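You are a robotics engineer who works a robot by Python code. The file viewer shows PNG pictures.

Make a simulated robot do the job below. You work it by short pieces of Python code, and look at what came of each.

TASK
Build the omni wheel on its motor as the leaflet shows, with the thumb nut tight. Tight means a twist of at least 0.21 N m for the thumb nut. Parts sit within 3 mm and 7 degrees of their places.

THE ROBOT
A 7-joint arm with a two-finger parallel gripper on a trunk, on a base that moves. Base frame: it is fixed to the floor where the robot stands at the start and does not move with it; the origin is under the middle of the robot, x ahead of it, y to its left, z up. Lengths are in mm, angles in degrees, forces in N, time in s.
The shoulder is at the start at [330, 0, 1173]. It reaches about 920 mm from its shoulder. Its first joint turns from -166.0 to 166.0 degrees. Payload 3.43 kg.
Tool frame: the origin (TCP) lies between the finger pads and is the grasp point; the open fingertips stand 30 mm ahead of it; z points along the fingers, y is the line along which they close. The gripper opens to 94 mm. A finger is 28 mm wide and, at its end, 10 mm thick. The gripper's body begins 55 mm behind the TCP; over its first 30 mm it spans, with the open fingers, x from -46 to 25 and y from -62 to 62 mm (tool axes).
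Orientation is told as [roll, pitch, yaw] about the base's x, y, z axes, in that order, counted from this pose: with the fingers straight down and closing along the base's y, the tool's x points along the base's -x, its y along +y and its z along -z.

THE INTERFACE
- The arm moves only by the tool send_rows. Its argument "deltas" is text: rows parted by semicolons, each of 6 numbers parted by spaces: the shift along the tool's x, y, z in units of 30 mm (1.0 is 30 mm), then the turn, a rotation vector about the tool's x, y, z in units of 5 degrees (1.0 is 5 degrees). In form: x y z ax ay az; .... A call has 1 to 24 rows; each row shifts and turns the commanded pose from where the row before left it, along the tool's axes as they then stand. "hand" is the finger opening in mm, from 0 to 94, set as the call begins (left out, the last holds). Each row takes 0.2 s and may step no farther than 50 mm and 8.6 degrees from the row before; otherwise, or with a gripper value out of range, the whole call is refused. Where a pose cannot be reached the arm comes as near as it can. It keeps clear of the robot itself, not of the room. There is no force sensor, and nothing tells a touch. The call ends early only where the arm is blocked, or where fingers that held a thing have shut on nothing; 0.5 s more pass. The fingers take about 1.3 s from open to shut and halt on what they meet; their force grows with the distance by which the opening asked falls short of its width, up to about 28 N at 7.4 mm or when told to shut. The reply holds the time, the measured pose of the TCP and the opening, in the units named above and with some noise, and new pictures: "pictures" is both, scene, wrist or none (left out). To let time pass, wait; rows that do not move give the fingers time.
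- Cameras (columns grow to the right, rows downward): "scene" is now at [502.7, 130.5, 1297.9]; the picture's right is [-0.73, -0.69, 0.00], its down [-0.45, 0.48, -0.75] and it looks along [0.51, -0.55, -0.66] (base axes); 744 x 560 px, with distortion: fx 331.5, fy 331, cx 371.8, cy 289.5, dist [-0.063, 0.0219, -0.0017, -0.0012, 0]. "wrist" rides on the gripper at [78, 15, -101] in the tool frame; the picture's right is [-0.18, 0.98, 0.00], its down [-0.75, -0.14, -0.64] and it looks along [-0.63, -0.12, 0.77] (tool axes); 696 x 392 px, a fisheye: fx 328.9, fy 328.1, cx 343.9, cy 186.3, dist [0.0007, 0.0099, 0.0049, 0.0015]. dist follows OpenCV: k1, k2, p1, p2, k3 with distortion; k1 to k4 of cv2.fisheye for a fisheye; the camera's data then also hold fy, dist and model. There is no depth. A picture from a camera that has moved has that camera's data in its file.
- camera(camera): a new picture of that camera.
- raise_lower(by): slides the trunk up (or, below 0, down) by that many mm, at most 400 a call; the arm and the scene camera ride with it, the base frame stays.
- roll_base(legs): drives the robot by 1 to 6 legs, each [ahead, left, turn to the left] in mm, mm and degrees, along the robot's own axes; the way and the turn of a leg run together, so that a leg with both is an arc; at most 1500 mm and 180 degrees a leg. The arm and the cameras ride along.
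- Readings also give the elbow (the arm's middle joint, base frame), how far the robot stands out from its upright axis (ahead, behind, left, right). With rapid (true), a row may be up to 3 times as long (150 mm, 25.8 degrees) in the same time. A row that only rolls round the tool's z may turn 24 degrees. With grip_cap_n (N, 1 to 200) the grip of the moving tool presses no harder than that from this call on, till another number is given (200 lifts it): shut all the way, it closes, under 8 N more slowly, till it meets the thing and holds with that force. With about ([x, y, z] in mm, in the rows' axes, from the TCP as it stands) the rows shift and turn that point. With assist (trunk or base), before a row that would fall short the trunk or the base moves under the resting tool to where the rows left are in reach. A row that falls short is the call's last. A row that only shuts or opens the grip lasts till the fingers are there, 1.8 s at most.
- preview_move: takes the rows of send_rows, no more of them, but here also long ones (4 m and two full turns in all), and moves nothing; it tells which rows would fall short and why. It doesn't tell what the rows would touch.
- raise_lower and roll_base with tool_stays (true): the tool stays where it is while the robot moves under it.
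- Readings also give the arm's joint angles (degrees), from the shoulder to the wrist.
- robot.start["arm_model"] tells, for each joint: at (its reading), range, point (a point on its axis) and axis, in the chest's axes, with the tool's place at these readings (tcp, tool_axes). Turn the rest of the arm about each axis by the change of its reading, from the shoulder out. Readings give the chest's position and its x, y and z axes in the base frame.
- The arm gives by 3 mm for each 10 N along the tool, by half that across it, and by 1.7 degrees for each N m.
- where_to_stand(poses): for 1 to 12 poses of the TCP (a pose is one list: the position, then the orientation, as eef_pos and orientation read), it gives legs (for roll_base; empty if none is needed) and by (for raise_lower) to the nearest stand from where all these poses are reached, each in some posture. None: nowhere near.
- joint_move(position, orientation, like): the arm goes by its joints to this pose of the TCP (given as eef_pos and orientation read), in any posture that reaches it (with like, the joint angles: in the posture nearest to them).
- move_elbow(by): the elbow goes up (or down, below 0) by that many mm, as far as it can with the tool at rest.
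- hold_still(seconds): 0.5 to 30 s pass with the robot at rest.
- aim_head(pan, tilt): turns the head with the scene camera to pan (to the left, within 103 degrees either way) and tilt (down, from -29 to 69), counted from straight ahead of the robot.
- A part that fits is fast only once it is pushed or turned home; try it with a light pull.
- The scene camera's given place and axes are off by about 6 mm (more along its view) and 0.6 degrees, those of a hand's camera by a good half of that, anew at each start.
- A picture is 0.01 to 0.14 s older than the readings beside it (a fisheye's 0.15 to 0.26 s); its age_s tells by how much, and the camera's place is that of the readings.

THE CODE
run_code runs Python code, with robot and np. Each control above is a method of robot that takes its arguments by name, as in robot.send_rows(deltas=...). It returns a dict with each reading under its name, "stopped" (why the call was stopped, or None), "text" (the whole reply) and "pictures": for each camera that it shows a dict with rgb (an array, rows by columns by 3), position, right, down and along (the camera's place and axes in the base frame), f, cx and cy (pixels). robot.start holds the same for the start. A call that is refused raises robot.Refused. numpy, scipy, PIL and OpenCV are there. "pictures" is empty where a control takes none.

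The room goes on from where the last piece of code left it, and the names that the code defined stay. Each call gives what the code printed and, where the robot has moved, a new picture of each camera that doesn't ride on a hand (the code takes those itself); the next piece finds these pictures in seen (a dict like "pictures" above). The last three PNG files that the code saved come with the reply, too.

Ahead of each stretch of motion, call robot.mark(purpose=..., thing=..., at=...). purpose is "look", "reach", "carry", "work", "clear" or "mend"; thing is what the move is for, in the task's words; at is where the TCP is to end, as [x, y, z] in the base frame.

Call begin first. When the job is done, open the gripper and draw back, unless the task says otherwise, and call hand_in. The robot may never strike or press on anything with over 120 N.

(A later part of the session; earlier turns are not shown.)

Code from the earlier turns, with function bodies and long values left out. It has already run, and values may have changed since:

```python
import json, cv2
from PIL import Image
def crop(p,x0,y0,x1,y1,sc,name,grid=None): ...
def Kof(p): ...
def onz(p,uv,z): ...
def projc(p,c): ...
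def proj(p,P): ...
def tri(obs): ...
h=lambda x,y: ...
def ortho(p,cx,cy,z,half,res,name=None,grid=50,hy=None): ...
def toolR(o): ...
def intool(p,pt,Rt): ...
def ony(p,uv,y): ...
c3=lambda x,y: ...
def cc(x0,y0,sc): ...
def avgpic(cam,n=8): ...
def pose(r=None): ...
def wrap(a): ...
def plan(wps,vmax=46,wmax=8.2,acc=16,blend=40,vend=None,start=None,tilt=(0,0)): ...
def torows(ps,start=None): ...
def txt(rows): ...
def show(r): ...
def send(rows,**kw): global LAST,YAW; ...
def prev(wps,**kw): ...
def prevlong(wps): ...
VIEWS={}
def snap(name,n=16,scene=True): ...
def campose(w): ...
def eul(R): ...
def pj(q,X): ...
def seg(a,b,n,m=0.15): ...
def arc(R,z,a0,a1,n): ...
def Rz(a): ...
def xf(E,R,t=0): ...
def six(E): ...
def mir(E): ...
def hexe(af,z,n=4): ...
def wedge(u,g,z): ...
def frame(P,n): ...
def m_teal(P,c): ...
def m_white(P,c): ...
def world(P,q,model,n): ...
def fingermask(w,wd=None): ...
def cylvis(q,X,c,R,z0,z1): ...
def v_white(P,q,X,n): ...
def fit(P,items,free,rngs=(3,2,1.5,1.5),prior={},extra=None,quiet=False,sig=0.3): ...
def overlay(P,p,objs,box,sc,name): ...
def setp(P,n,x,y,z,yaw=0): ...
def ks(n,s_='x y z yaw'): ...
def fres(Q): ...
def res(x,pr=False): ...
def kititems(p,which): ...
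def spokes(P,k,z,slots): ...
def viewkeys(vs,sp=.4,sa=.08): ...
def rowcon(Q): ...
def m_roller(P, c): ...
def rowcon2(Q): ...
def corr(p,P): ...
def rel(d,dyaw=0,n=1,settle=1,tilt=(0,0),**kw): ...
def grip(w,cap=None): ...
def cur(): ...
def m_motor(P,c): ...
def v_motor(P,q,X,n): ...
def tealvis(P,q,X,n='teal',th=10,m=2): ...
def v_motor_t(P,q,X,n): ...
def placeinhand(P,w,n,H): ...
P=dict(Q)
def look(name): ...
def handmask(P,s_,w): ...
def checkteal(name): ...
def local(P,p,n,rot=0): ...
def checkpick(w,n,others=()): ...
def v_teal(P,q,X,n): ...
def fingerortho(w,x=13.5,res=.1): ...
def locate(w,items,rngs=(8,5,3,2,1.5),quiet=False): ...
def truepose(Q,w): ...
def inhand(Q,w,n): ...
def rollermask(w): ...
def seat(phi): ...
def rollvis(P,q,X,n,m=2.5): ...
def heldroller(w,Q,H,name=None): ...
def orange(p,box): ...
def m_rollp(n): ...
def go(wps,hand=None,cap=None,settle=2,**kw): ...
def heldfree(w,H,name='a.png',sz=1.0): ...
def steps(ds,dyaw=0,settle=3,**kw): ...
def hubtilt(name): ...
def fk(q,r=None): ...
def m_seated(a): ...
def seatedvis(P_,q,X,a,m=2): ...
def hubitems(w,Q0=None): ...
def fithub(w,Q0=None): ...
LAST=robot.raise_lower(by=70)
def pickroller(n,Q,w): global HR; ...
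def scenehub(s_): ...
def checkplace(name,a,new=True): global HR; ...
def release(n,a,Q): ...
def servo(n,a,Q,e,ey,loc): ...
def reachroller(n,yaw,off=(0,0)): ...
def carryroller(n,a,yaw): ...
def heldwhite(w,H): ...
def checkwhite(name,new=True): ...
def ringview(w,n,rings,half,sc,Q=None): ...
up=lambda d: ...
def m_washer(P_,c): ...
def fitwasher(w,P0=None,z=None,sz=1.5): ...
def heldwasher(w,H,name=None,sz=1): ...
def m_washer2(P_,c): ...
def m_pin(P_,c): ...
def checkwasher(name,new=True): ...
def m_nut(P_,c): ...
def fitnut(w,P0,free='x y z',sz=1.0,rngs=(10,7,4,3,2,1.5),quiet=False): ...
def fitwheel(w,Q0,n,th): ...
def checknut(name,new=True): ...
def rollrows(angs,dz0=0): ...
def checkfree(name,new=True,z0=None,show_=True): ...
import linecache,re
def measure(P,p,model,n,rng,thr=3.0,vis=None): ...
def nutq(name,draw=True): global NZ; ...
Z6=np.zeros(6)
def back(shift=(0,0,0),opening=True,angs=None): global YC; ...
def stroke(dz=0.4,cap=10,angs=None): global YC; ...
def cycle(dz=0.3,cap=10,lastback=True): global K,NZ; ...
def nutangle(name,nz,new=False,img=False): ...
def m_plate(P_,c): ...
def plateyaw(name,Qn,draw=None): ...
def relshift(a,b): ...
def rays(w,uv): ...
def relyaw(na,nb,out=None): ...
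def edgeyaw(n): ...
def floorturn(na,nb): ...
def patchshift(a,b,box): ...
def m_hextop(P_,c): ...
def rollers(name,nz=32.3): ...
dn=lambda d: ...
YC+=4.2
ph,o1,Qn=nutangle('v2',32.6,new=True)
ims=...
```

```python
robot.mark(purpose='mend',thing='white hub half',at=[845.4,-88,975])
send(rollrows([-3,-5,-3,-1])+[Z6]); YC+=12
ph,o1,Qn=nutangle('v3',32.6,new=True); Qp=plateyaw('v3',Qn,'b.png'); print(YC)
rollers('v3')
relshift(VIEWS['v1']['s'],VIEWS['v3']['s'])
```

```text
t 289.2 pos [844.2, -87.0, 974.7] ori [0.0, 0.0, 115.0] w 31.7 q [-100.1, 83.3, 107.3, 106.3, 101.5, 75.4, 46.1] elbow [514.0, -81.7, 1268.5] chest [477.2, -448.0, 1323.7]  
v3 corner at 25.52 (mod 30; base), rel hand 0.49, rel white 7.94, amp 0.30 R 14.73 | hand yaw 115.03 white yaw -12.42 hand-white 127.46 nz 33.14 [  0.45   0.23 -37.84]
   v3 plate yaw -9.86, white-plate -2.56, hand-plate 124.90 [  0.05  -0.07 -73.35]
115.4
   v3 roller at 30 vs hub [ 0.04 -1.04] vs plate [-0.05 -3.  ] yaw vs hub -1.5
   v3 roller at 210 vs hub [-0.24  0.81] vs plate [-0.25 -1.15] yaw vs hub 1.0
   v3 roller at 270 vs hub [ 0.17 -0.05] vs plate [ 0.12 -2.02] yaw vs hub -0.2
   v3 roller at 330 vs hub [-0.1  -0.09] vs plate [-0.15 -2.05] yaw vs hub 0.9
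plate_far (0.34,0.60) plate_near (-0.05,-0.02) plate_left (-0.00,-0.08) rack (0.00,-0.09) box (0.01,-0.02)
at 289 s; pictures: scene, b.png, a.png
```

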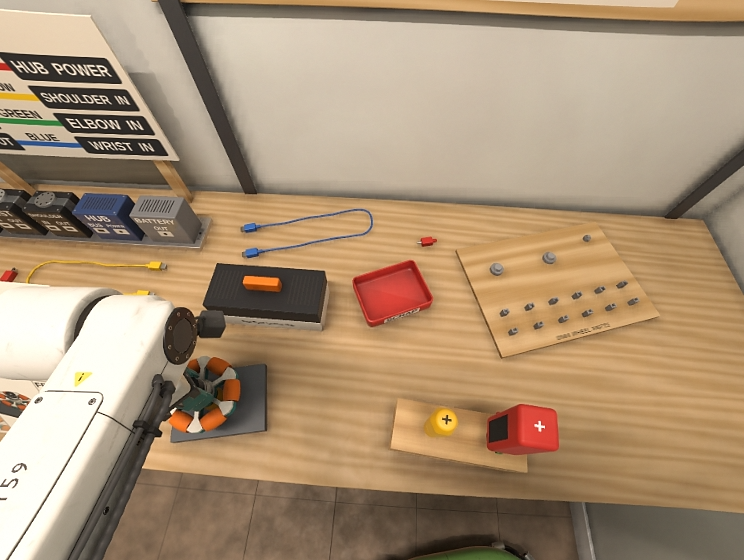

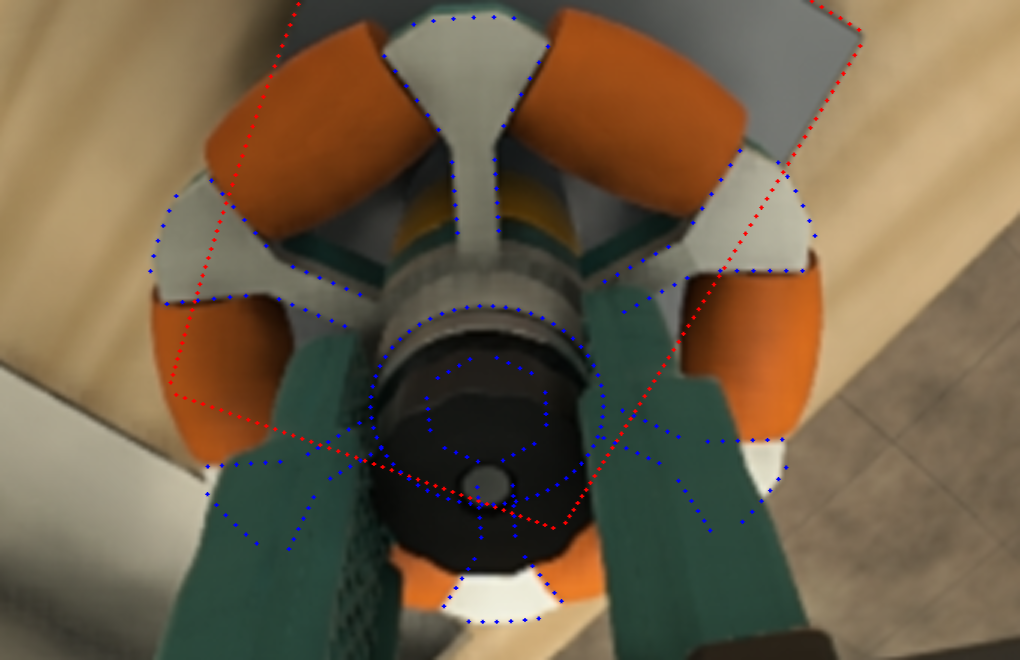

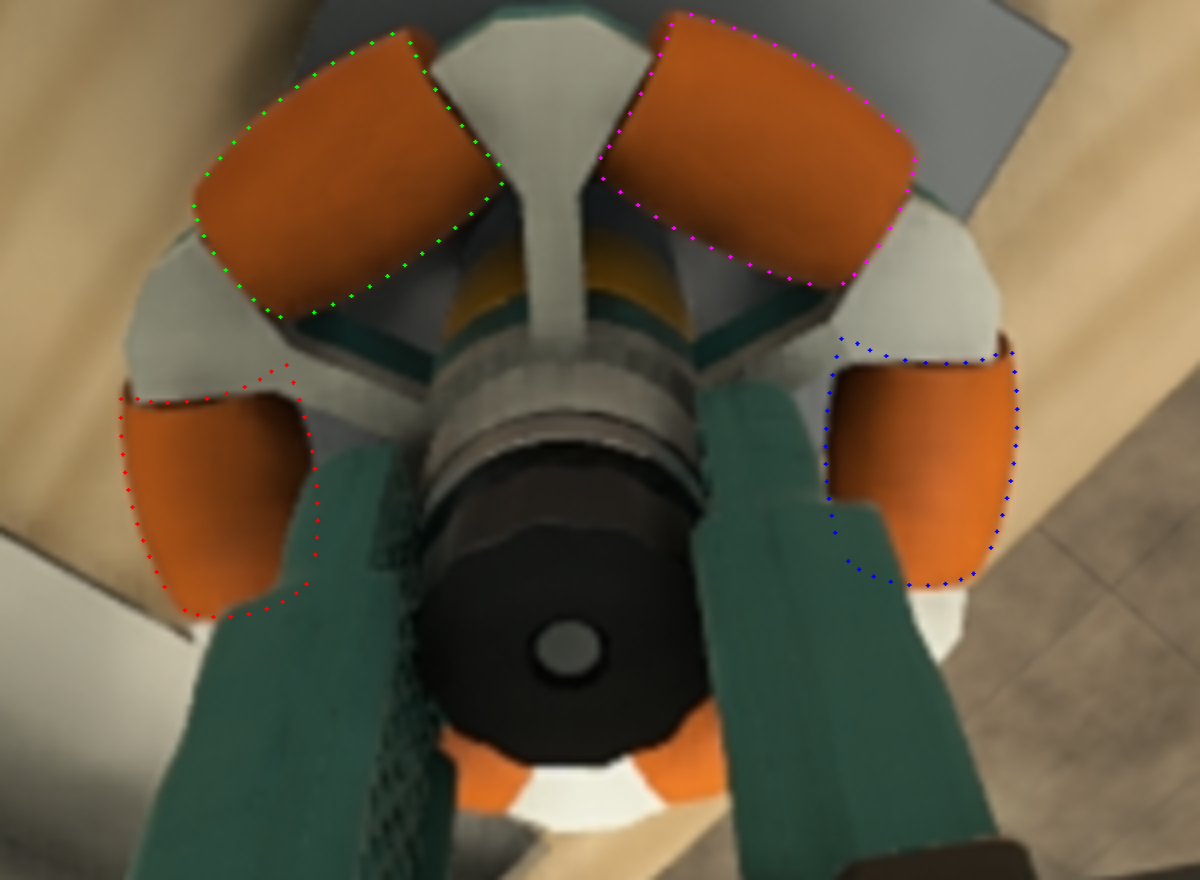

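```python
robot.mark(purpose='mend',thing='white hub half',at=[845.4,-88,975])
send(rollrows([-.8,-.5]+[-.25]*13),hand=0,grip_cap_n=25); YC+=1.3+.25*13
ph,o1,Qn=nutangle('v4',32.6,new=True); Qp=plateyaw('v4',Qn,'b.png'); print(YC)
rollers('v4')
relshift(VIEWS['v1']['s'],VIEWS['v4']['s'])
```

```text
t 292.3 pos [844.3, -87.2, 974.7] ori [-0.1, 0.1, 119.1] w 31.7 q [-100.1, 83.2, 107.1, 106.2, 101.6, 75.6, 42.0] elbow [513.2, -80.5, 1270.1] chest [477.3, -448.1, 1323.7]  
v4 corner at 27.46 (mod 30; base), rel hand 28.32, rel white 6.97, amp 0.28 R 14.57 | hand yaw 119.14 white yaw -9.51 hand-white 128.65 nz 33.29 [  0.62   0.16 -37.82]
   v4 plate yaw -9.67, white-plate 0.15, hand-plate 128.80 [  0.05  -0.04 -73.34]
119.95
   v4 roller at 30 vs hub [ 0.01 -0.89] vs plate [ 0.01 -0.77] yaw vs hub -1.1
   v4 roller at 210 vs hub [-0.21  0.76] vs plate [-0.21  0.88] yaw vs hub 1.0
   v4 roller at 270 vs hub [ 0.21 -0.08] vs plate [0.21 0.04] yaw vs hub -0.0
   v4 roller at 330 vs hub [-0.11 -0.12] vs plate [-0.11 -0.  ] yaw vs hub 0.7
plate_far (0.22,0.50) plate_near (-0.03,-0.04) plate_left (0.03,-0.08) rack (-0.07,-0.07) box (-0.01,-0.03)
at 292 s; pictures: scene, b.png, a.png
```

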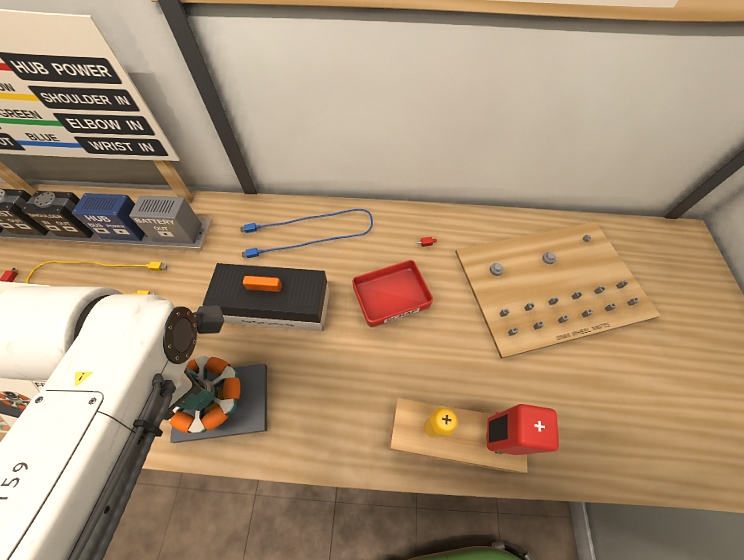

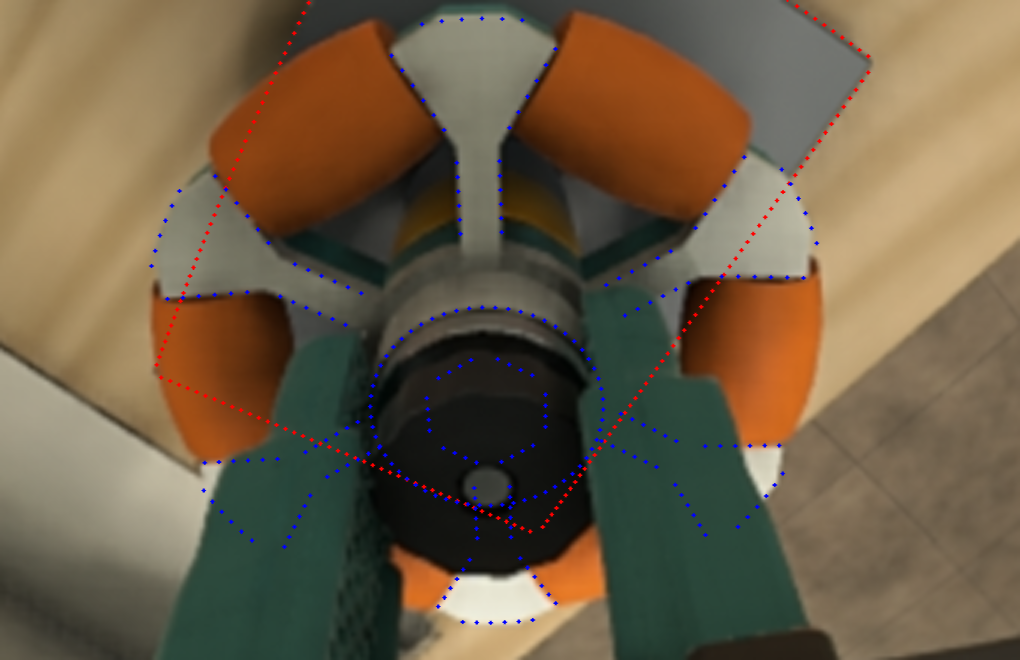

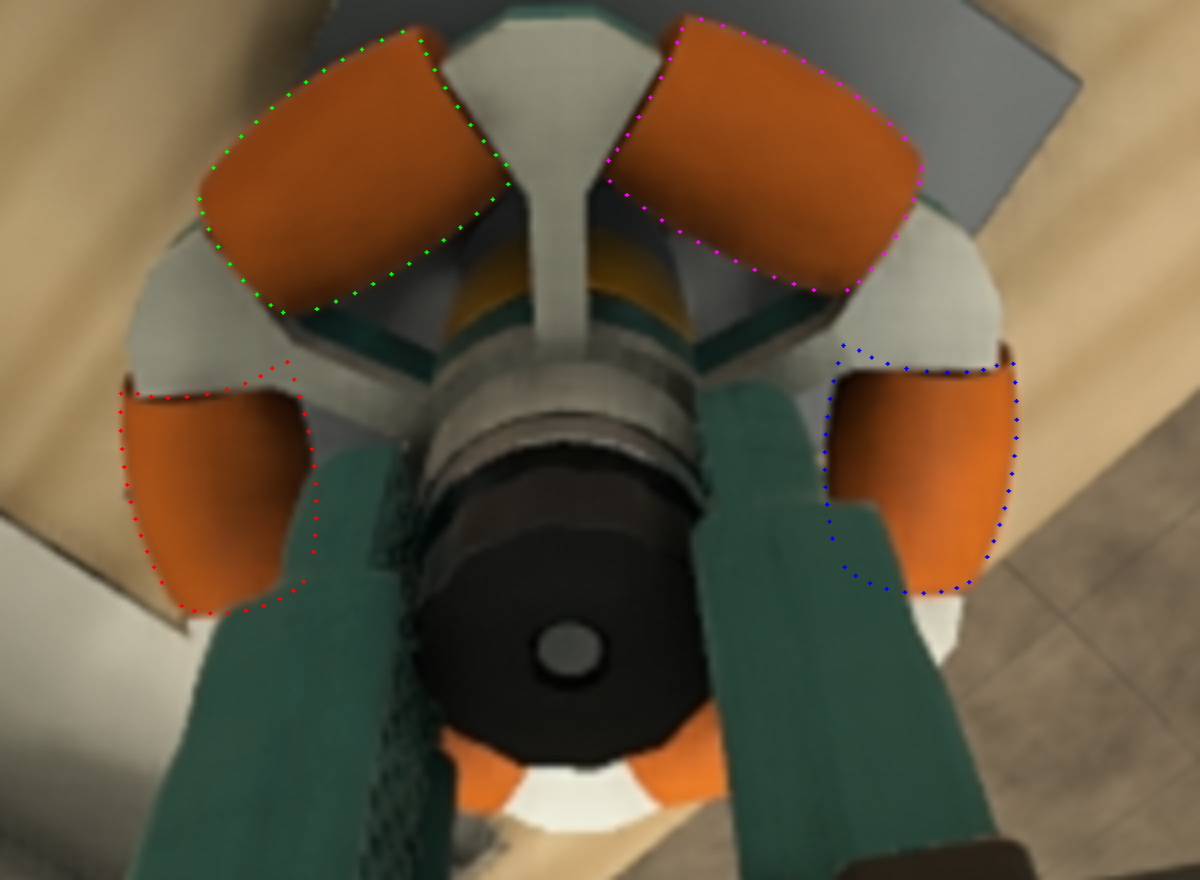

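```python
robot.mark(purpose='reach',thing='thumb nut',at=[845.4,-88,990])
send([Z6,np.array([0,0,-4/30,0,0,-3/5]),np.array([0,0,-7/30,0,0,-6.5/5]),np.array([0,0,-3.5/30,0,0,-3.25/5])],hand=44); YC+=12.75
robot.mark(purpose='work',thing='thumb nut',at=[845.4,-88,990])
send([Z6],hand=0,grip_cap_n=200)
ph,o1,Qn=nutangle('y1',32.6,new=True); Qp=plateyaw('y1',Qn); print(YC)
assert LAST['gripper_width']<28.8
send(rollrows([8,16,14,10,7,5,2])+[Z6]); YC-=62
ph,o2,Qn=nutangle('y2',32.4,new=True); Qp=plateyaw('y2',Qn,'a.png'); print(YC)
Image.fromarray(np.hstack([o1,o2])).save('b.png')
relshift(VIEWS['u1']['s'],VIEWS['y2']['s'])
```

```text
t 293.9 pos [845.2, -87.7, 990.1] ori [0.1, 0.2, 132.9] w 44.3 q [-100.4, 83.7, 105.3, 106.9, 100.6, 77.3, 28.4] elbow [507.2, -81.0, 1272.8] chest [477.2, -448.1, 1323.7]  
t 294.9 pos [844.7, -86.4, 988.1] ori [0.2, 0.0, 132.9] w 28.1 q [-100.4, 83.6, 105.3, 106.9, 100.5, 77.4, 28.4] elbow [507.2, -81.0, 1272.8] chest [477.0, -448.2, 1323.8]  
y1 corner at 28.03 (mod 30; base), rel hand 15.08, rel white 7.07, amp 0.33 R 14.84 | hand yaw 132.95 white yaw -9.04 hand-white 141.99 nz 32.97 [  0.96  -0.07 -51.72]
   y1 plate yaw -9.95, white-plate 0.91, hand-plate 142.90 [  0.16  -0.26 -72.99]
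132.7
t 296.6 pos [844.6, -86.1, 987.8] ori [-0.2, 0.1, 71.4] w 28.1 q [-99.7, 87.0, 108.2, 107.3, 98.5, 73.5, 89.1] elbow [515.1, -78.7, 1293.4] chest [475.7, -448.8, 1323.7]  
y2 corner at 28.42 (mod 30; base), rel hand 17.08, rel white 9.99, amp 0.27 R 14.80 | hand yaw 71.34 white yaw -11.57 hand-white 82.91 nz 32.49 [  0.81  -0.26 -51.67]
   y2 plate yaw -12.13, white-plate 0.56, hand-plate 83.47 [  0.07  -0.01 -74.13]
70.69999999999999
plate_far (-0.38,-0.49) plate_near (-0.10,-0.20) plate_left (-0.57,-0.37) rack (0.19,-0.25) box (-0.03,-0.69)
at 297 s; pictures: scene, a.png, b.png
```

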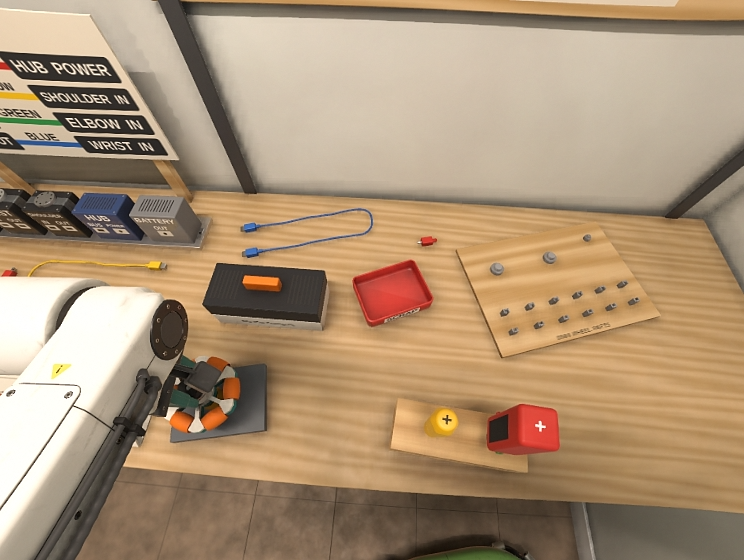

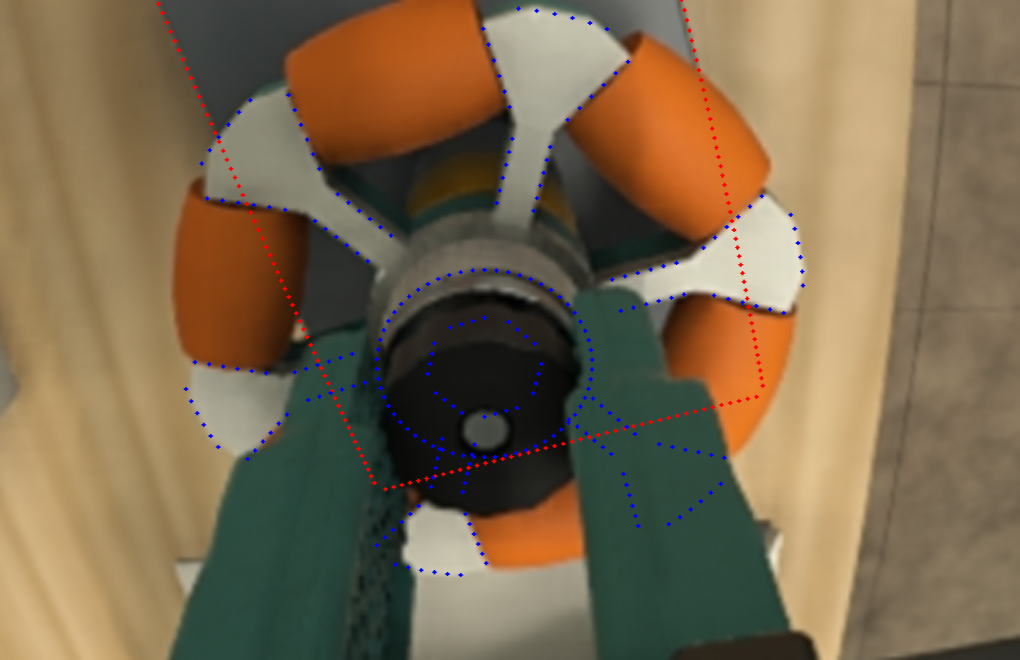

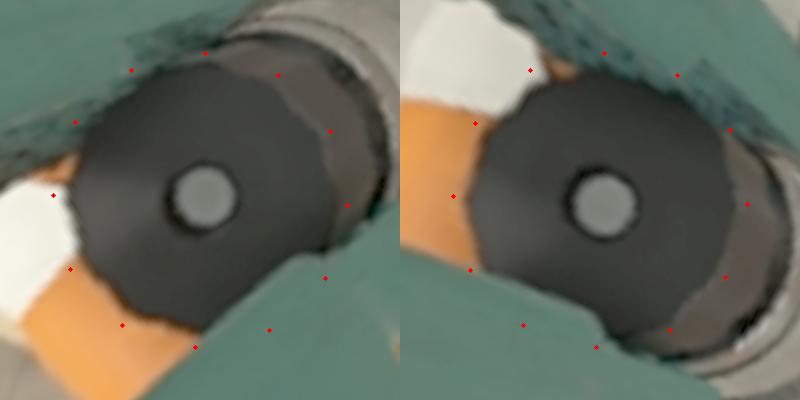

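```python
t3_=floorturn('y2','u1'); lag=t3_-(70.7-69.2); print('lag %.2f deg -> %.2f N m'%(lag,lag/1.7))
print('white-plate', -2.89+(t3_-(82.91-82.29)))
ims=[cv2.resize(VIEWS[n]['s']['rgb'][345:450,150:280],None,fx=5,fy=5,interpolation=cv2.INTER_CUBIC) for n in ('u1','y2')]
Image.fromarray(np.hstack(ims)).save('a.png')
ims=[cv2.resize(VIEWS[n]['w']['rgb'][0:220,180:520],None,fx=2.6,fy=2.6,interpolation=cv2.INTER_CUBIC) for n in ('u1','y2')]
Image.fromarray(np.vstack(ims)).save('b.png')
```

```text
y2 u1 2 corr [ 1.55 -2.12  1.64  0.01 -0.    0.  ] sd yaw 1.402 res 0.34 => true turn 0.41
lag -1.09 deg -> -0.64 N m
white-plate -3.0966188333582627
at 297 s; pictures: a.png, b.png
```

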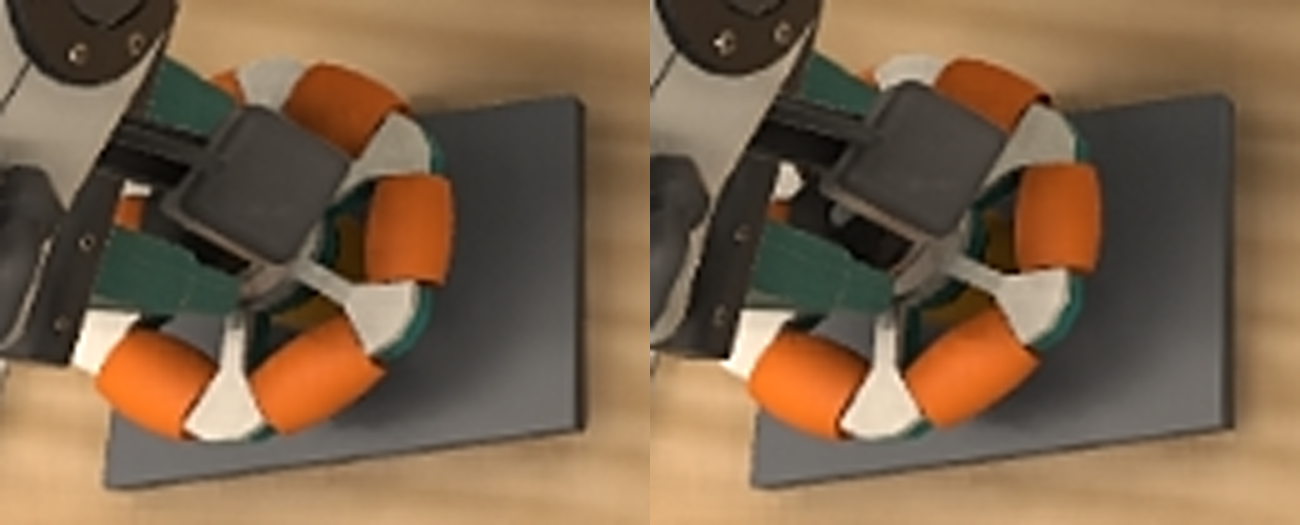

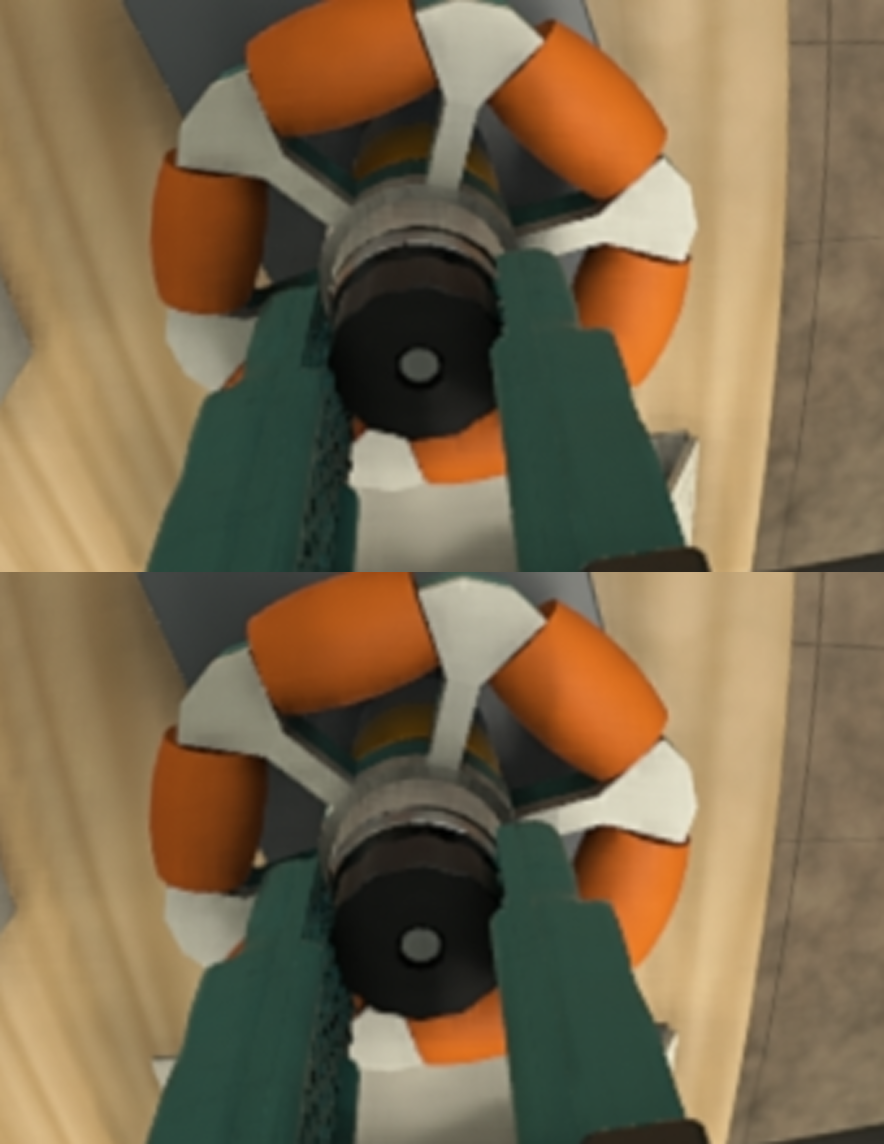

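```python
robot.mark(purpose='work',thing='thumb nut',at=[845.2,-87.5,990])
send(rollrows([3,2,1])+[Z6]*2); YC-=6
ph,o3,Qn=nutangle('y3',32.4,new=True); Qp=plateyaw('y3',Qn,'a.png'); print(YC)
t3_=floorturn('y3','u1'); lag=t3_-(YC-69.2); print('lag %.2f deg -> %.2f N m'%(lag,lag/1.7))
send([dn(-1.2),dn(-1.0),Z6,Z6])
ph,o4,Qn=nutangle('y4',32.4,new=True); Qp=plateyaw('y4',Qn,'a.png')
t3_=floorturn('y4','u1'); lag=t3_-(YC-69.2); print('lag %.2f deg -> %.2f N m'%(lag,lag/1.7))
Image.fromarray(np.hstack([o2,o3,o4])).save('b.png')
```

```text
t 297.7 pos [844.7, -85.9, 987.8] ori [-0.2, 0.2, 65.4] w 28.1 q [-99.5, 87.3, 108.4, 107.1, 97.9, 73.1, 95.4] elbow [515.8, -80.3, 1296.3] chest [475.7, -448.9, 1323.8]  
y3 corner at 24.12 (mod 30; base), rel hand 18.75, rel white 4.77, amp 0.31 R 14.79 | hand yaw 65.37 white yaw -10.66 hand-white 76.02 nz 32.83 [  0.64  -0.2  -51.64]
   y3 plate yaw -10.87, white-plate 0.22, hand-plate 76.24 [ -0.05   0.06 -73.49]
64.69999999999999
y3 u1 709 corr [ 0.05  0.13 -0.25 -0.42 -0.49 -0.08] sd yaw 0.009 res 0.15 => true turn -3.68
lag 0.82 deg -> 0.48 N m
t 298.6 pos [844.7, -85.9, 987.8] ori [-0.1, 0.3, 64.9] w 28.1 q [-99.5, 87.4, 108.4, 107.1, 97.8, 73.2, 95.7] elbow [514.7, -80.7, 1298.1] chest [475.9, -448.8, 1323.7]  
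y4 corner at 22.99 (mod 30; base), rel hand 18.01, rel white 3.65, amp 0.33 R 14.77 | hand yaw 64.98 white yaw -10.67 hand-white 75.65 nz 32.79 [  0.61  -0.22 -51.62]
   y4 plate yaw -10.67, white-plate 0.00, hand-plate 75.65 [ -0.02   0.   -73.6 ]
y4 u1 696 corr [ 0.06  0.1  -0.04  0.18 -0.96  0.19] sd yaw 0.008 res 0.15 => true turn -4.27
lag 0.23 deg -> 0.13 N m
at 299 s; pictures: scene, a.png, b.png
```

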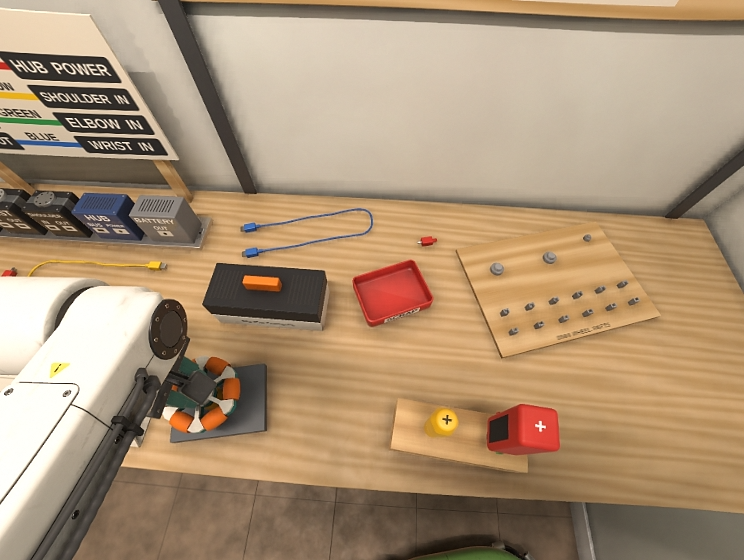

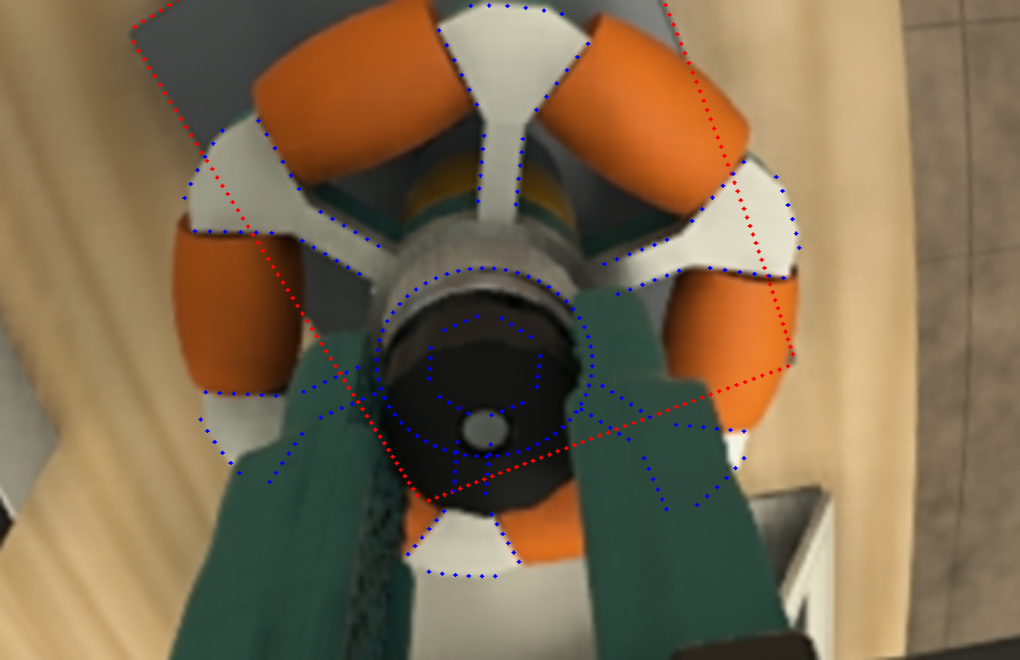

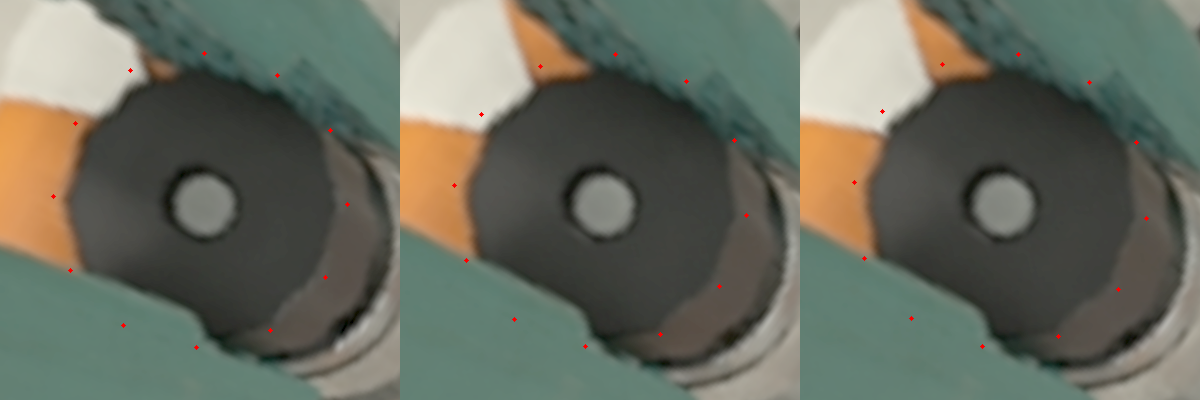

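```python
robot.mark(purpose='clear',thing='thumb nut',at=[845,-88,1125])
rows=[Z6]+[dn(-d) for d in (6,16,28,34,28,16,7)]+[Z6]*2
print(robot.preview_move(deltas=txt(rows))['text'][:200])
send(rows,hand=55)
w,s_=look('z1')
Image.fromarray(w['rgb']).resize((1392,784),Image.LANCZOS).save('a.png')
u=pj(corr(w,P),np.array([[845.4,-88.2,940.]]))[0].astype(int); print(u)
crop(w,u[0]-90,0,u[0]+90,120,7,'b.png')
crop(s_,150,340,280,450,8,'c.png')
```

```text
every row is in reach
t 301.4 pos [844.2, -88.0, 1127.5] ori [-0.3, 0.2, 64.7] w 55.4 q [-102.0, 98.3, 95.2, 111.3, 84.0, 81.9, 96.7] elbow [501.2, -78.0, 1370.8] chest [475.6, -448.9, 1323.8]  
[340  40]
at 301 s; pictures: scene, a.png, b.png, c.png
```

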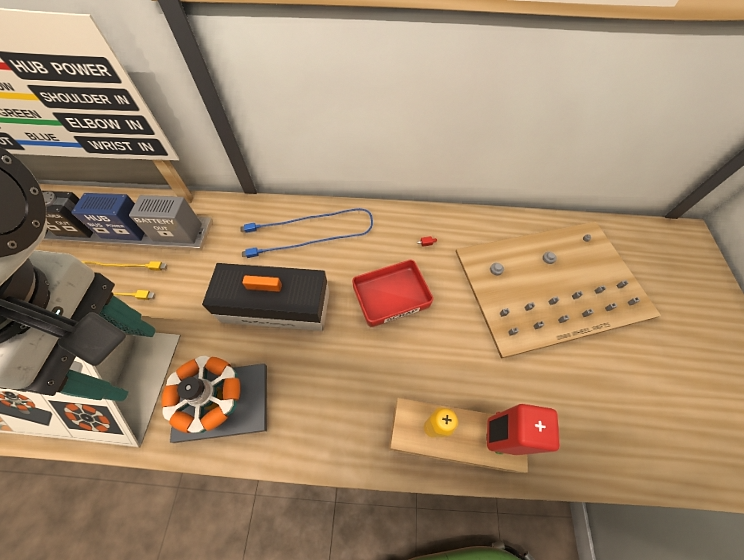

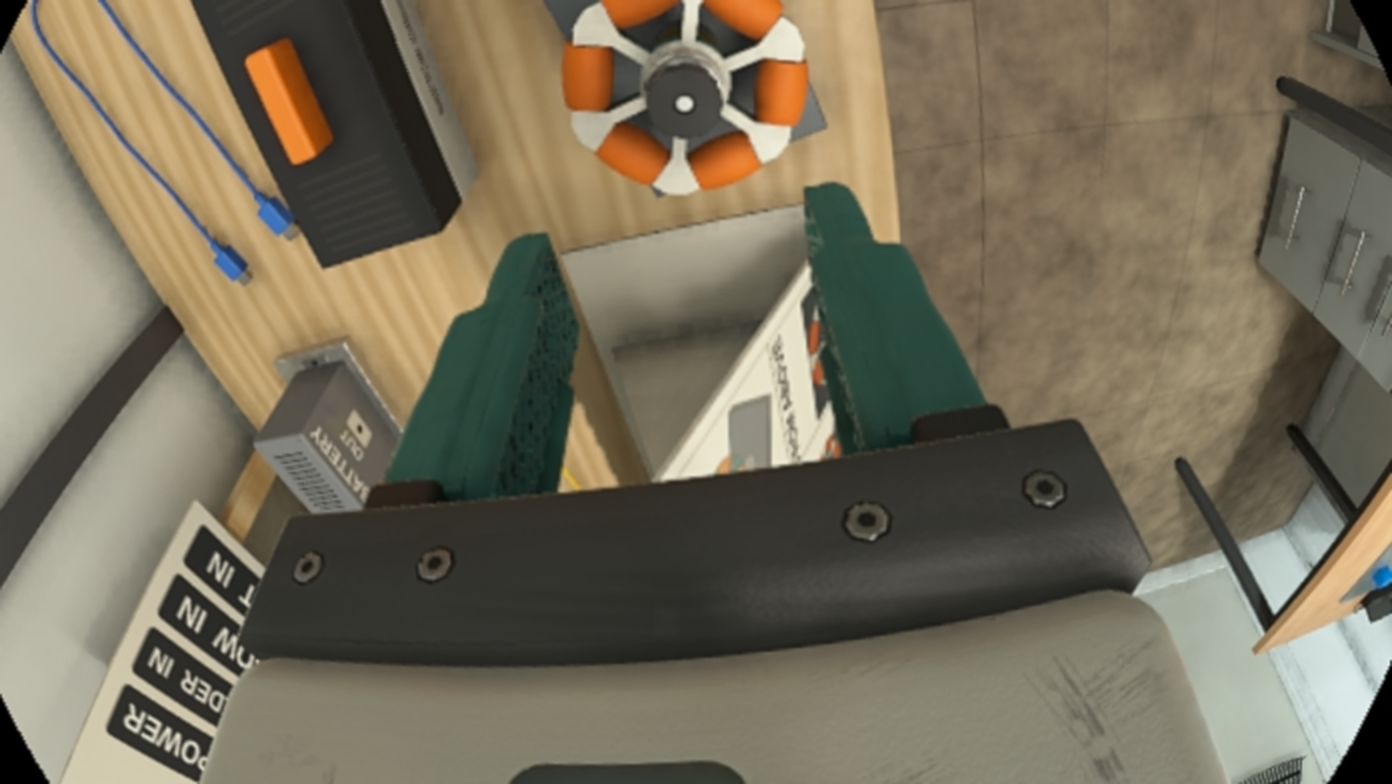

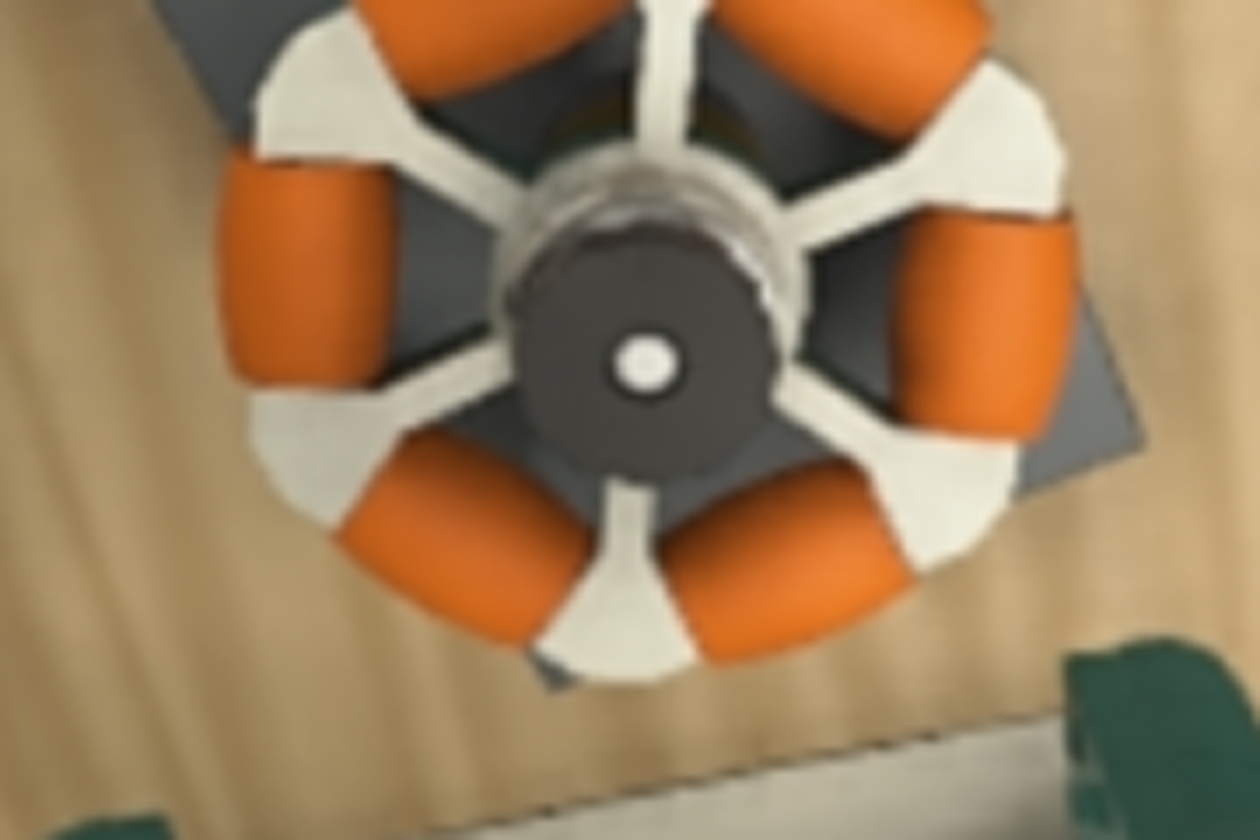

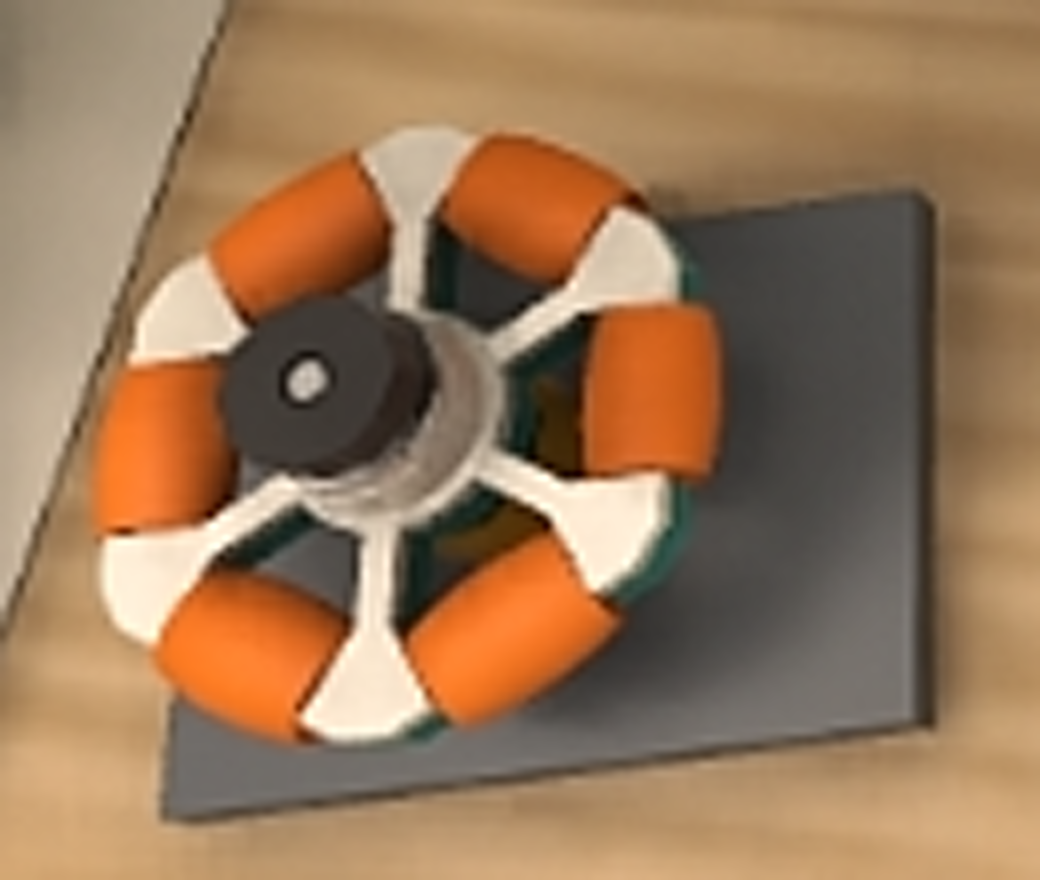

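```python
ph,o5,Qn=nutangle('z1',32.4); Qp=plateyaw('z1',Qn)
Image.fromarray(np.hstack([o4,o5])).save('b.png')
rollers('z1')
```

```text
z1 corner at 25.59 (mod 30; base), rel hand 20.90, rel white 6.17, amp 0.13 R 14.89 | hand yaw 64.69 white yaw -10.58 hand-white 75.27 nz 32.63 [   1.38    0.05 -189.67]
   z1 plate yaw -10.37, white-plate -0.20, hand-plate 75.07 [ -0.11   0.03 -73.25]
   z1 roller at 150 vs hub [-0.21  0.  ] vs plate [-0.21 -0.15] yaw vs hub -0.4
   z1 roller at 210 vs hub [ 0.09 -0.33] vs plate [ 0.09 -0.48] yaw vs hub -0.9
   z1 roller at 270 vs hub [0.17 0.48] vs plate [0.17 0.33] yaw vs hub -0.1
   z1 roller at 330 vs hub [-0.05 -0.18] vs plate [-0.05 -0.33] yaw vs hub -0.7
at 301 s; pictures: b.png, a.png
```

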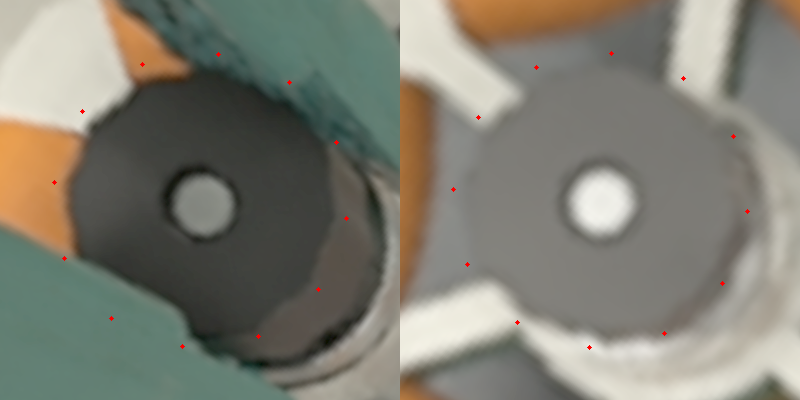

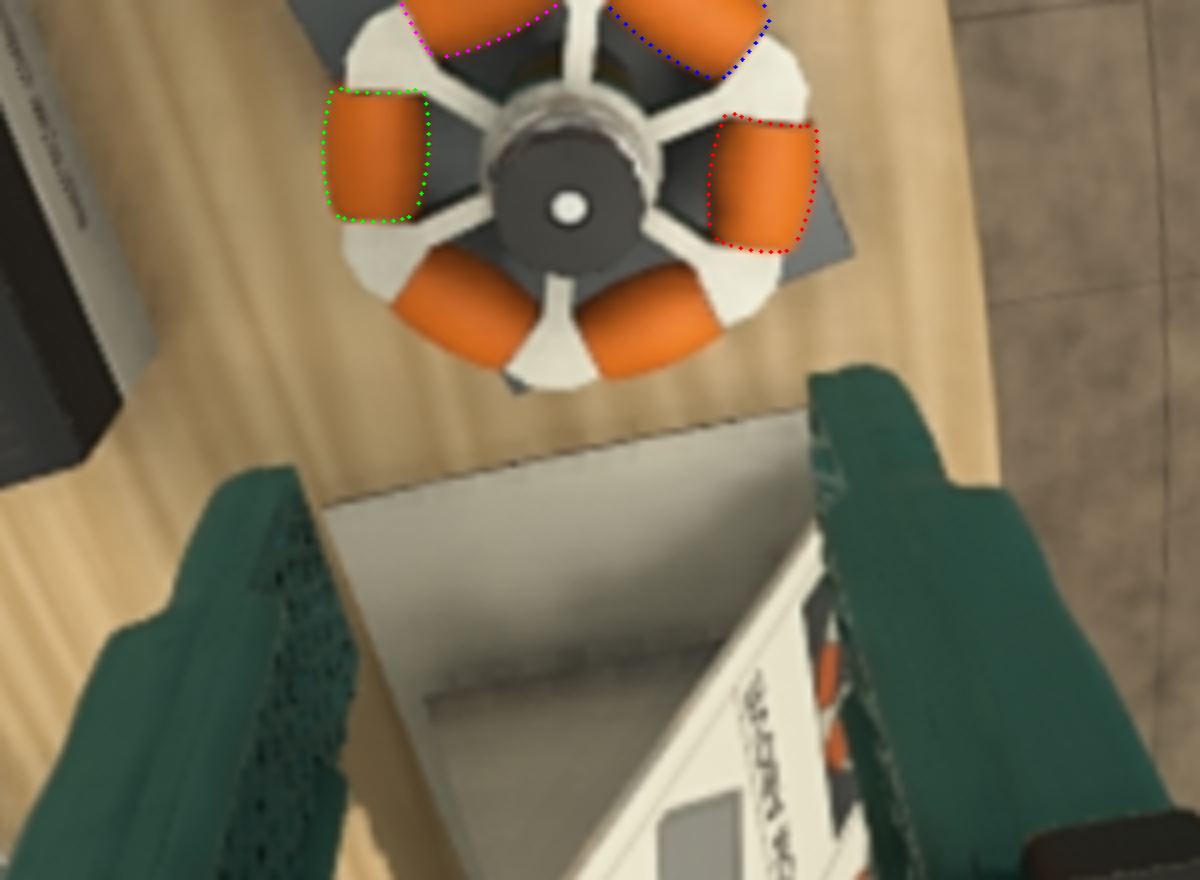

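Request:
hand_in()

```text
Handed in.
```

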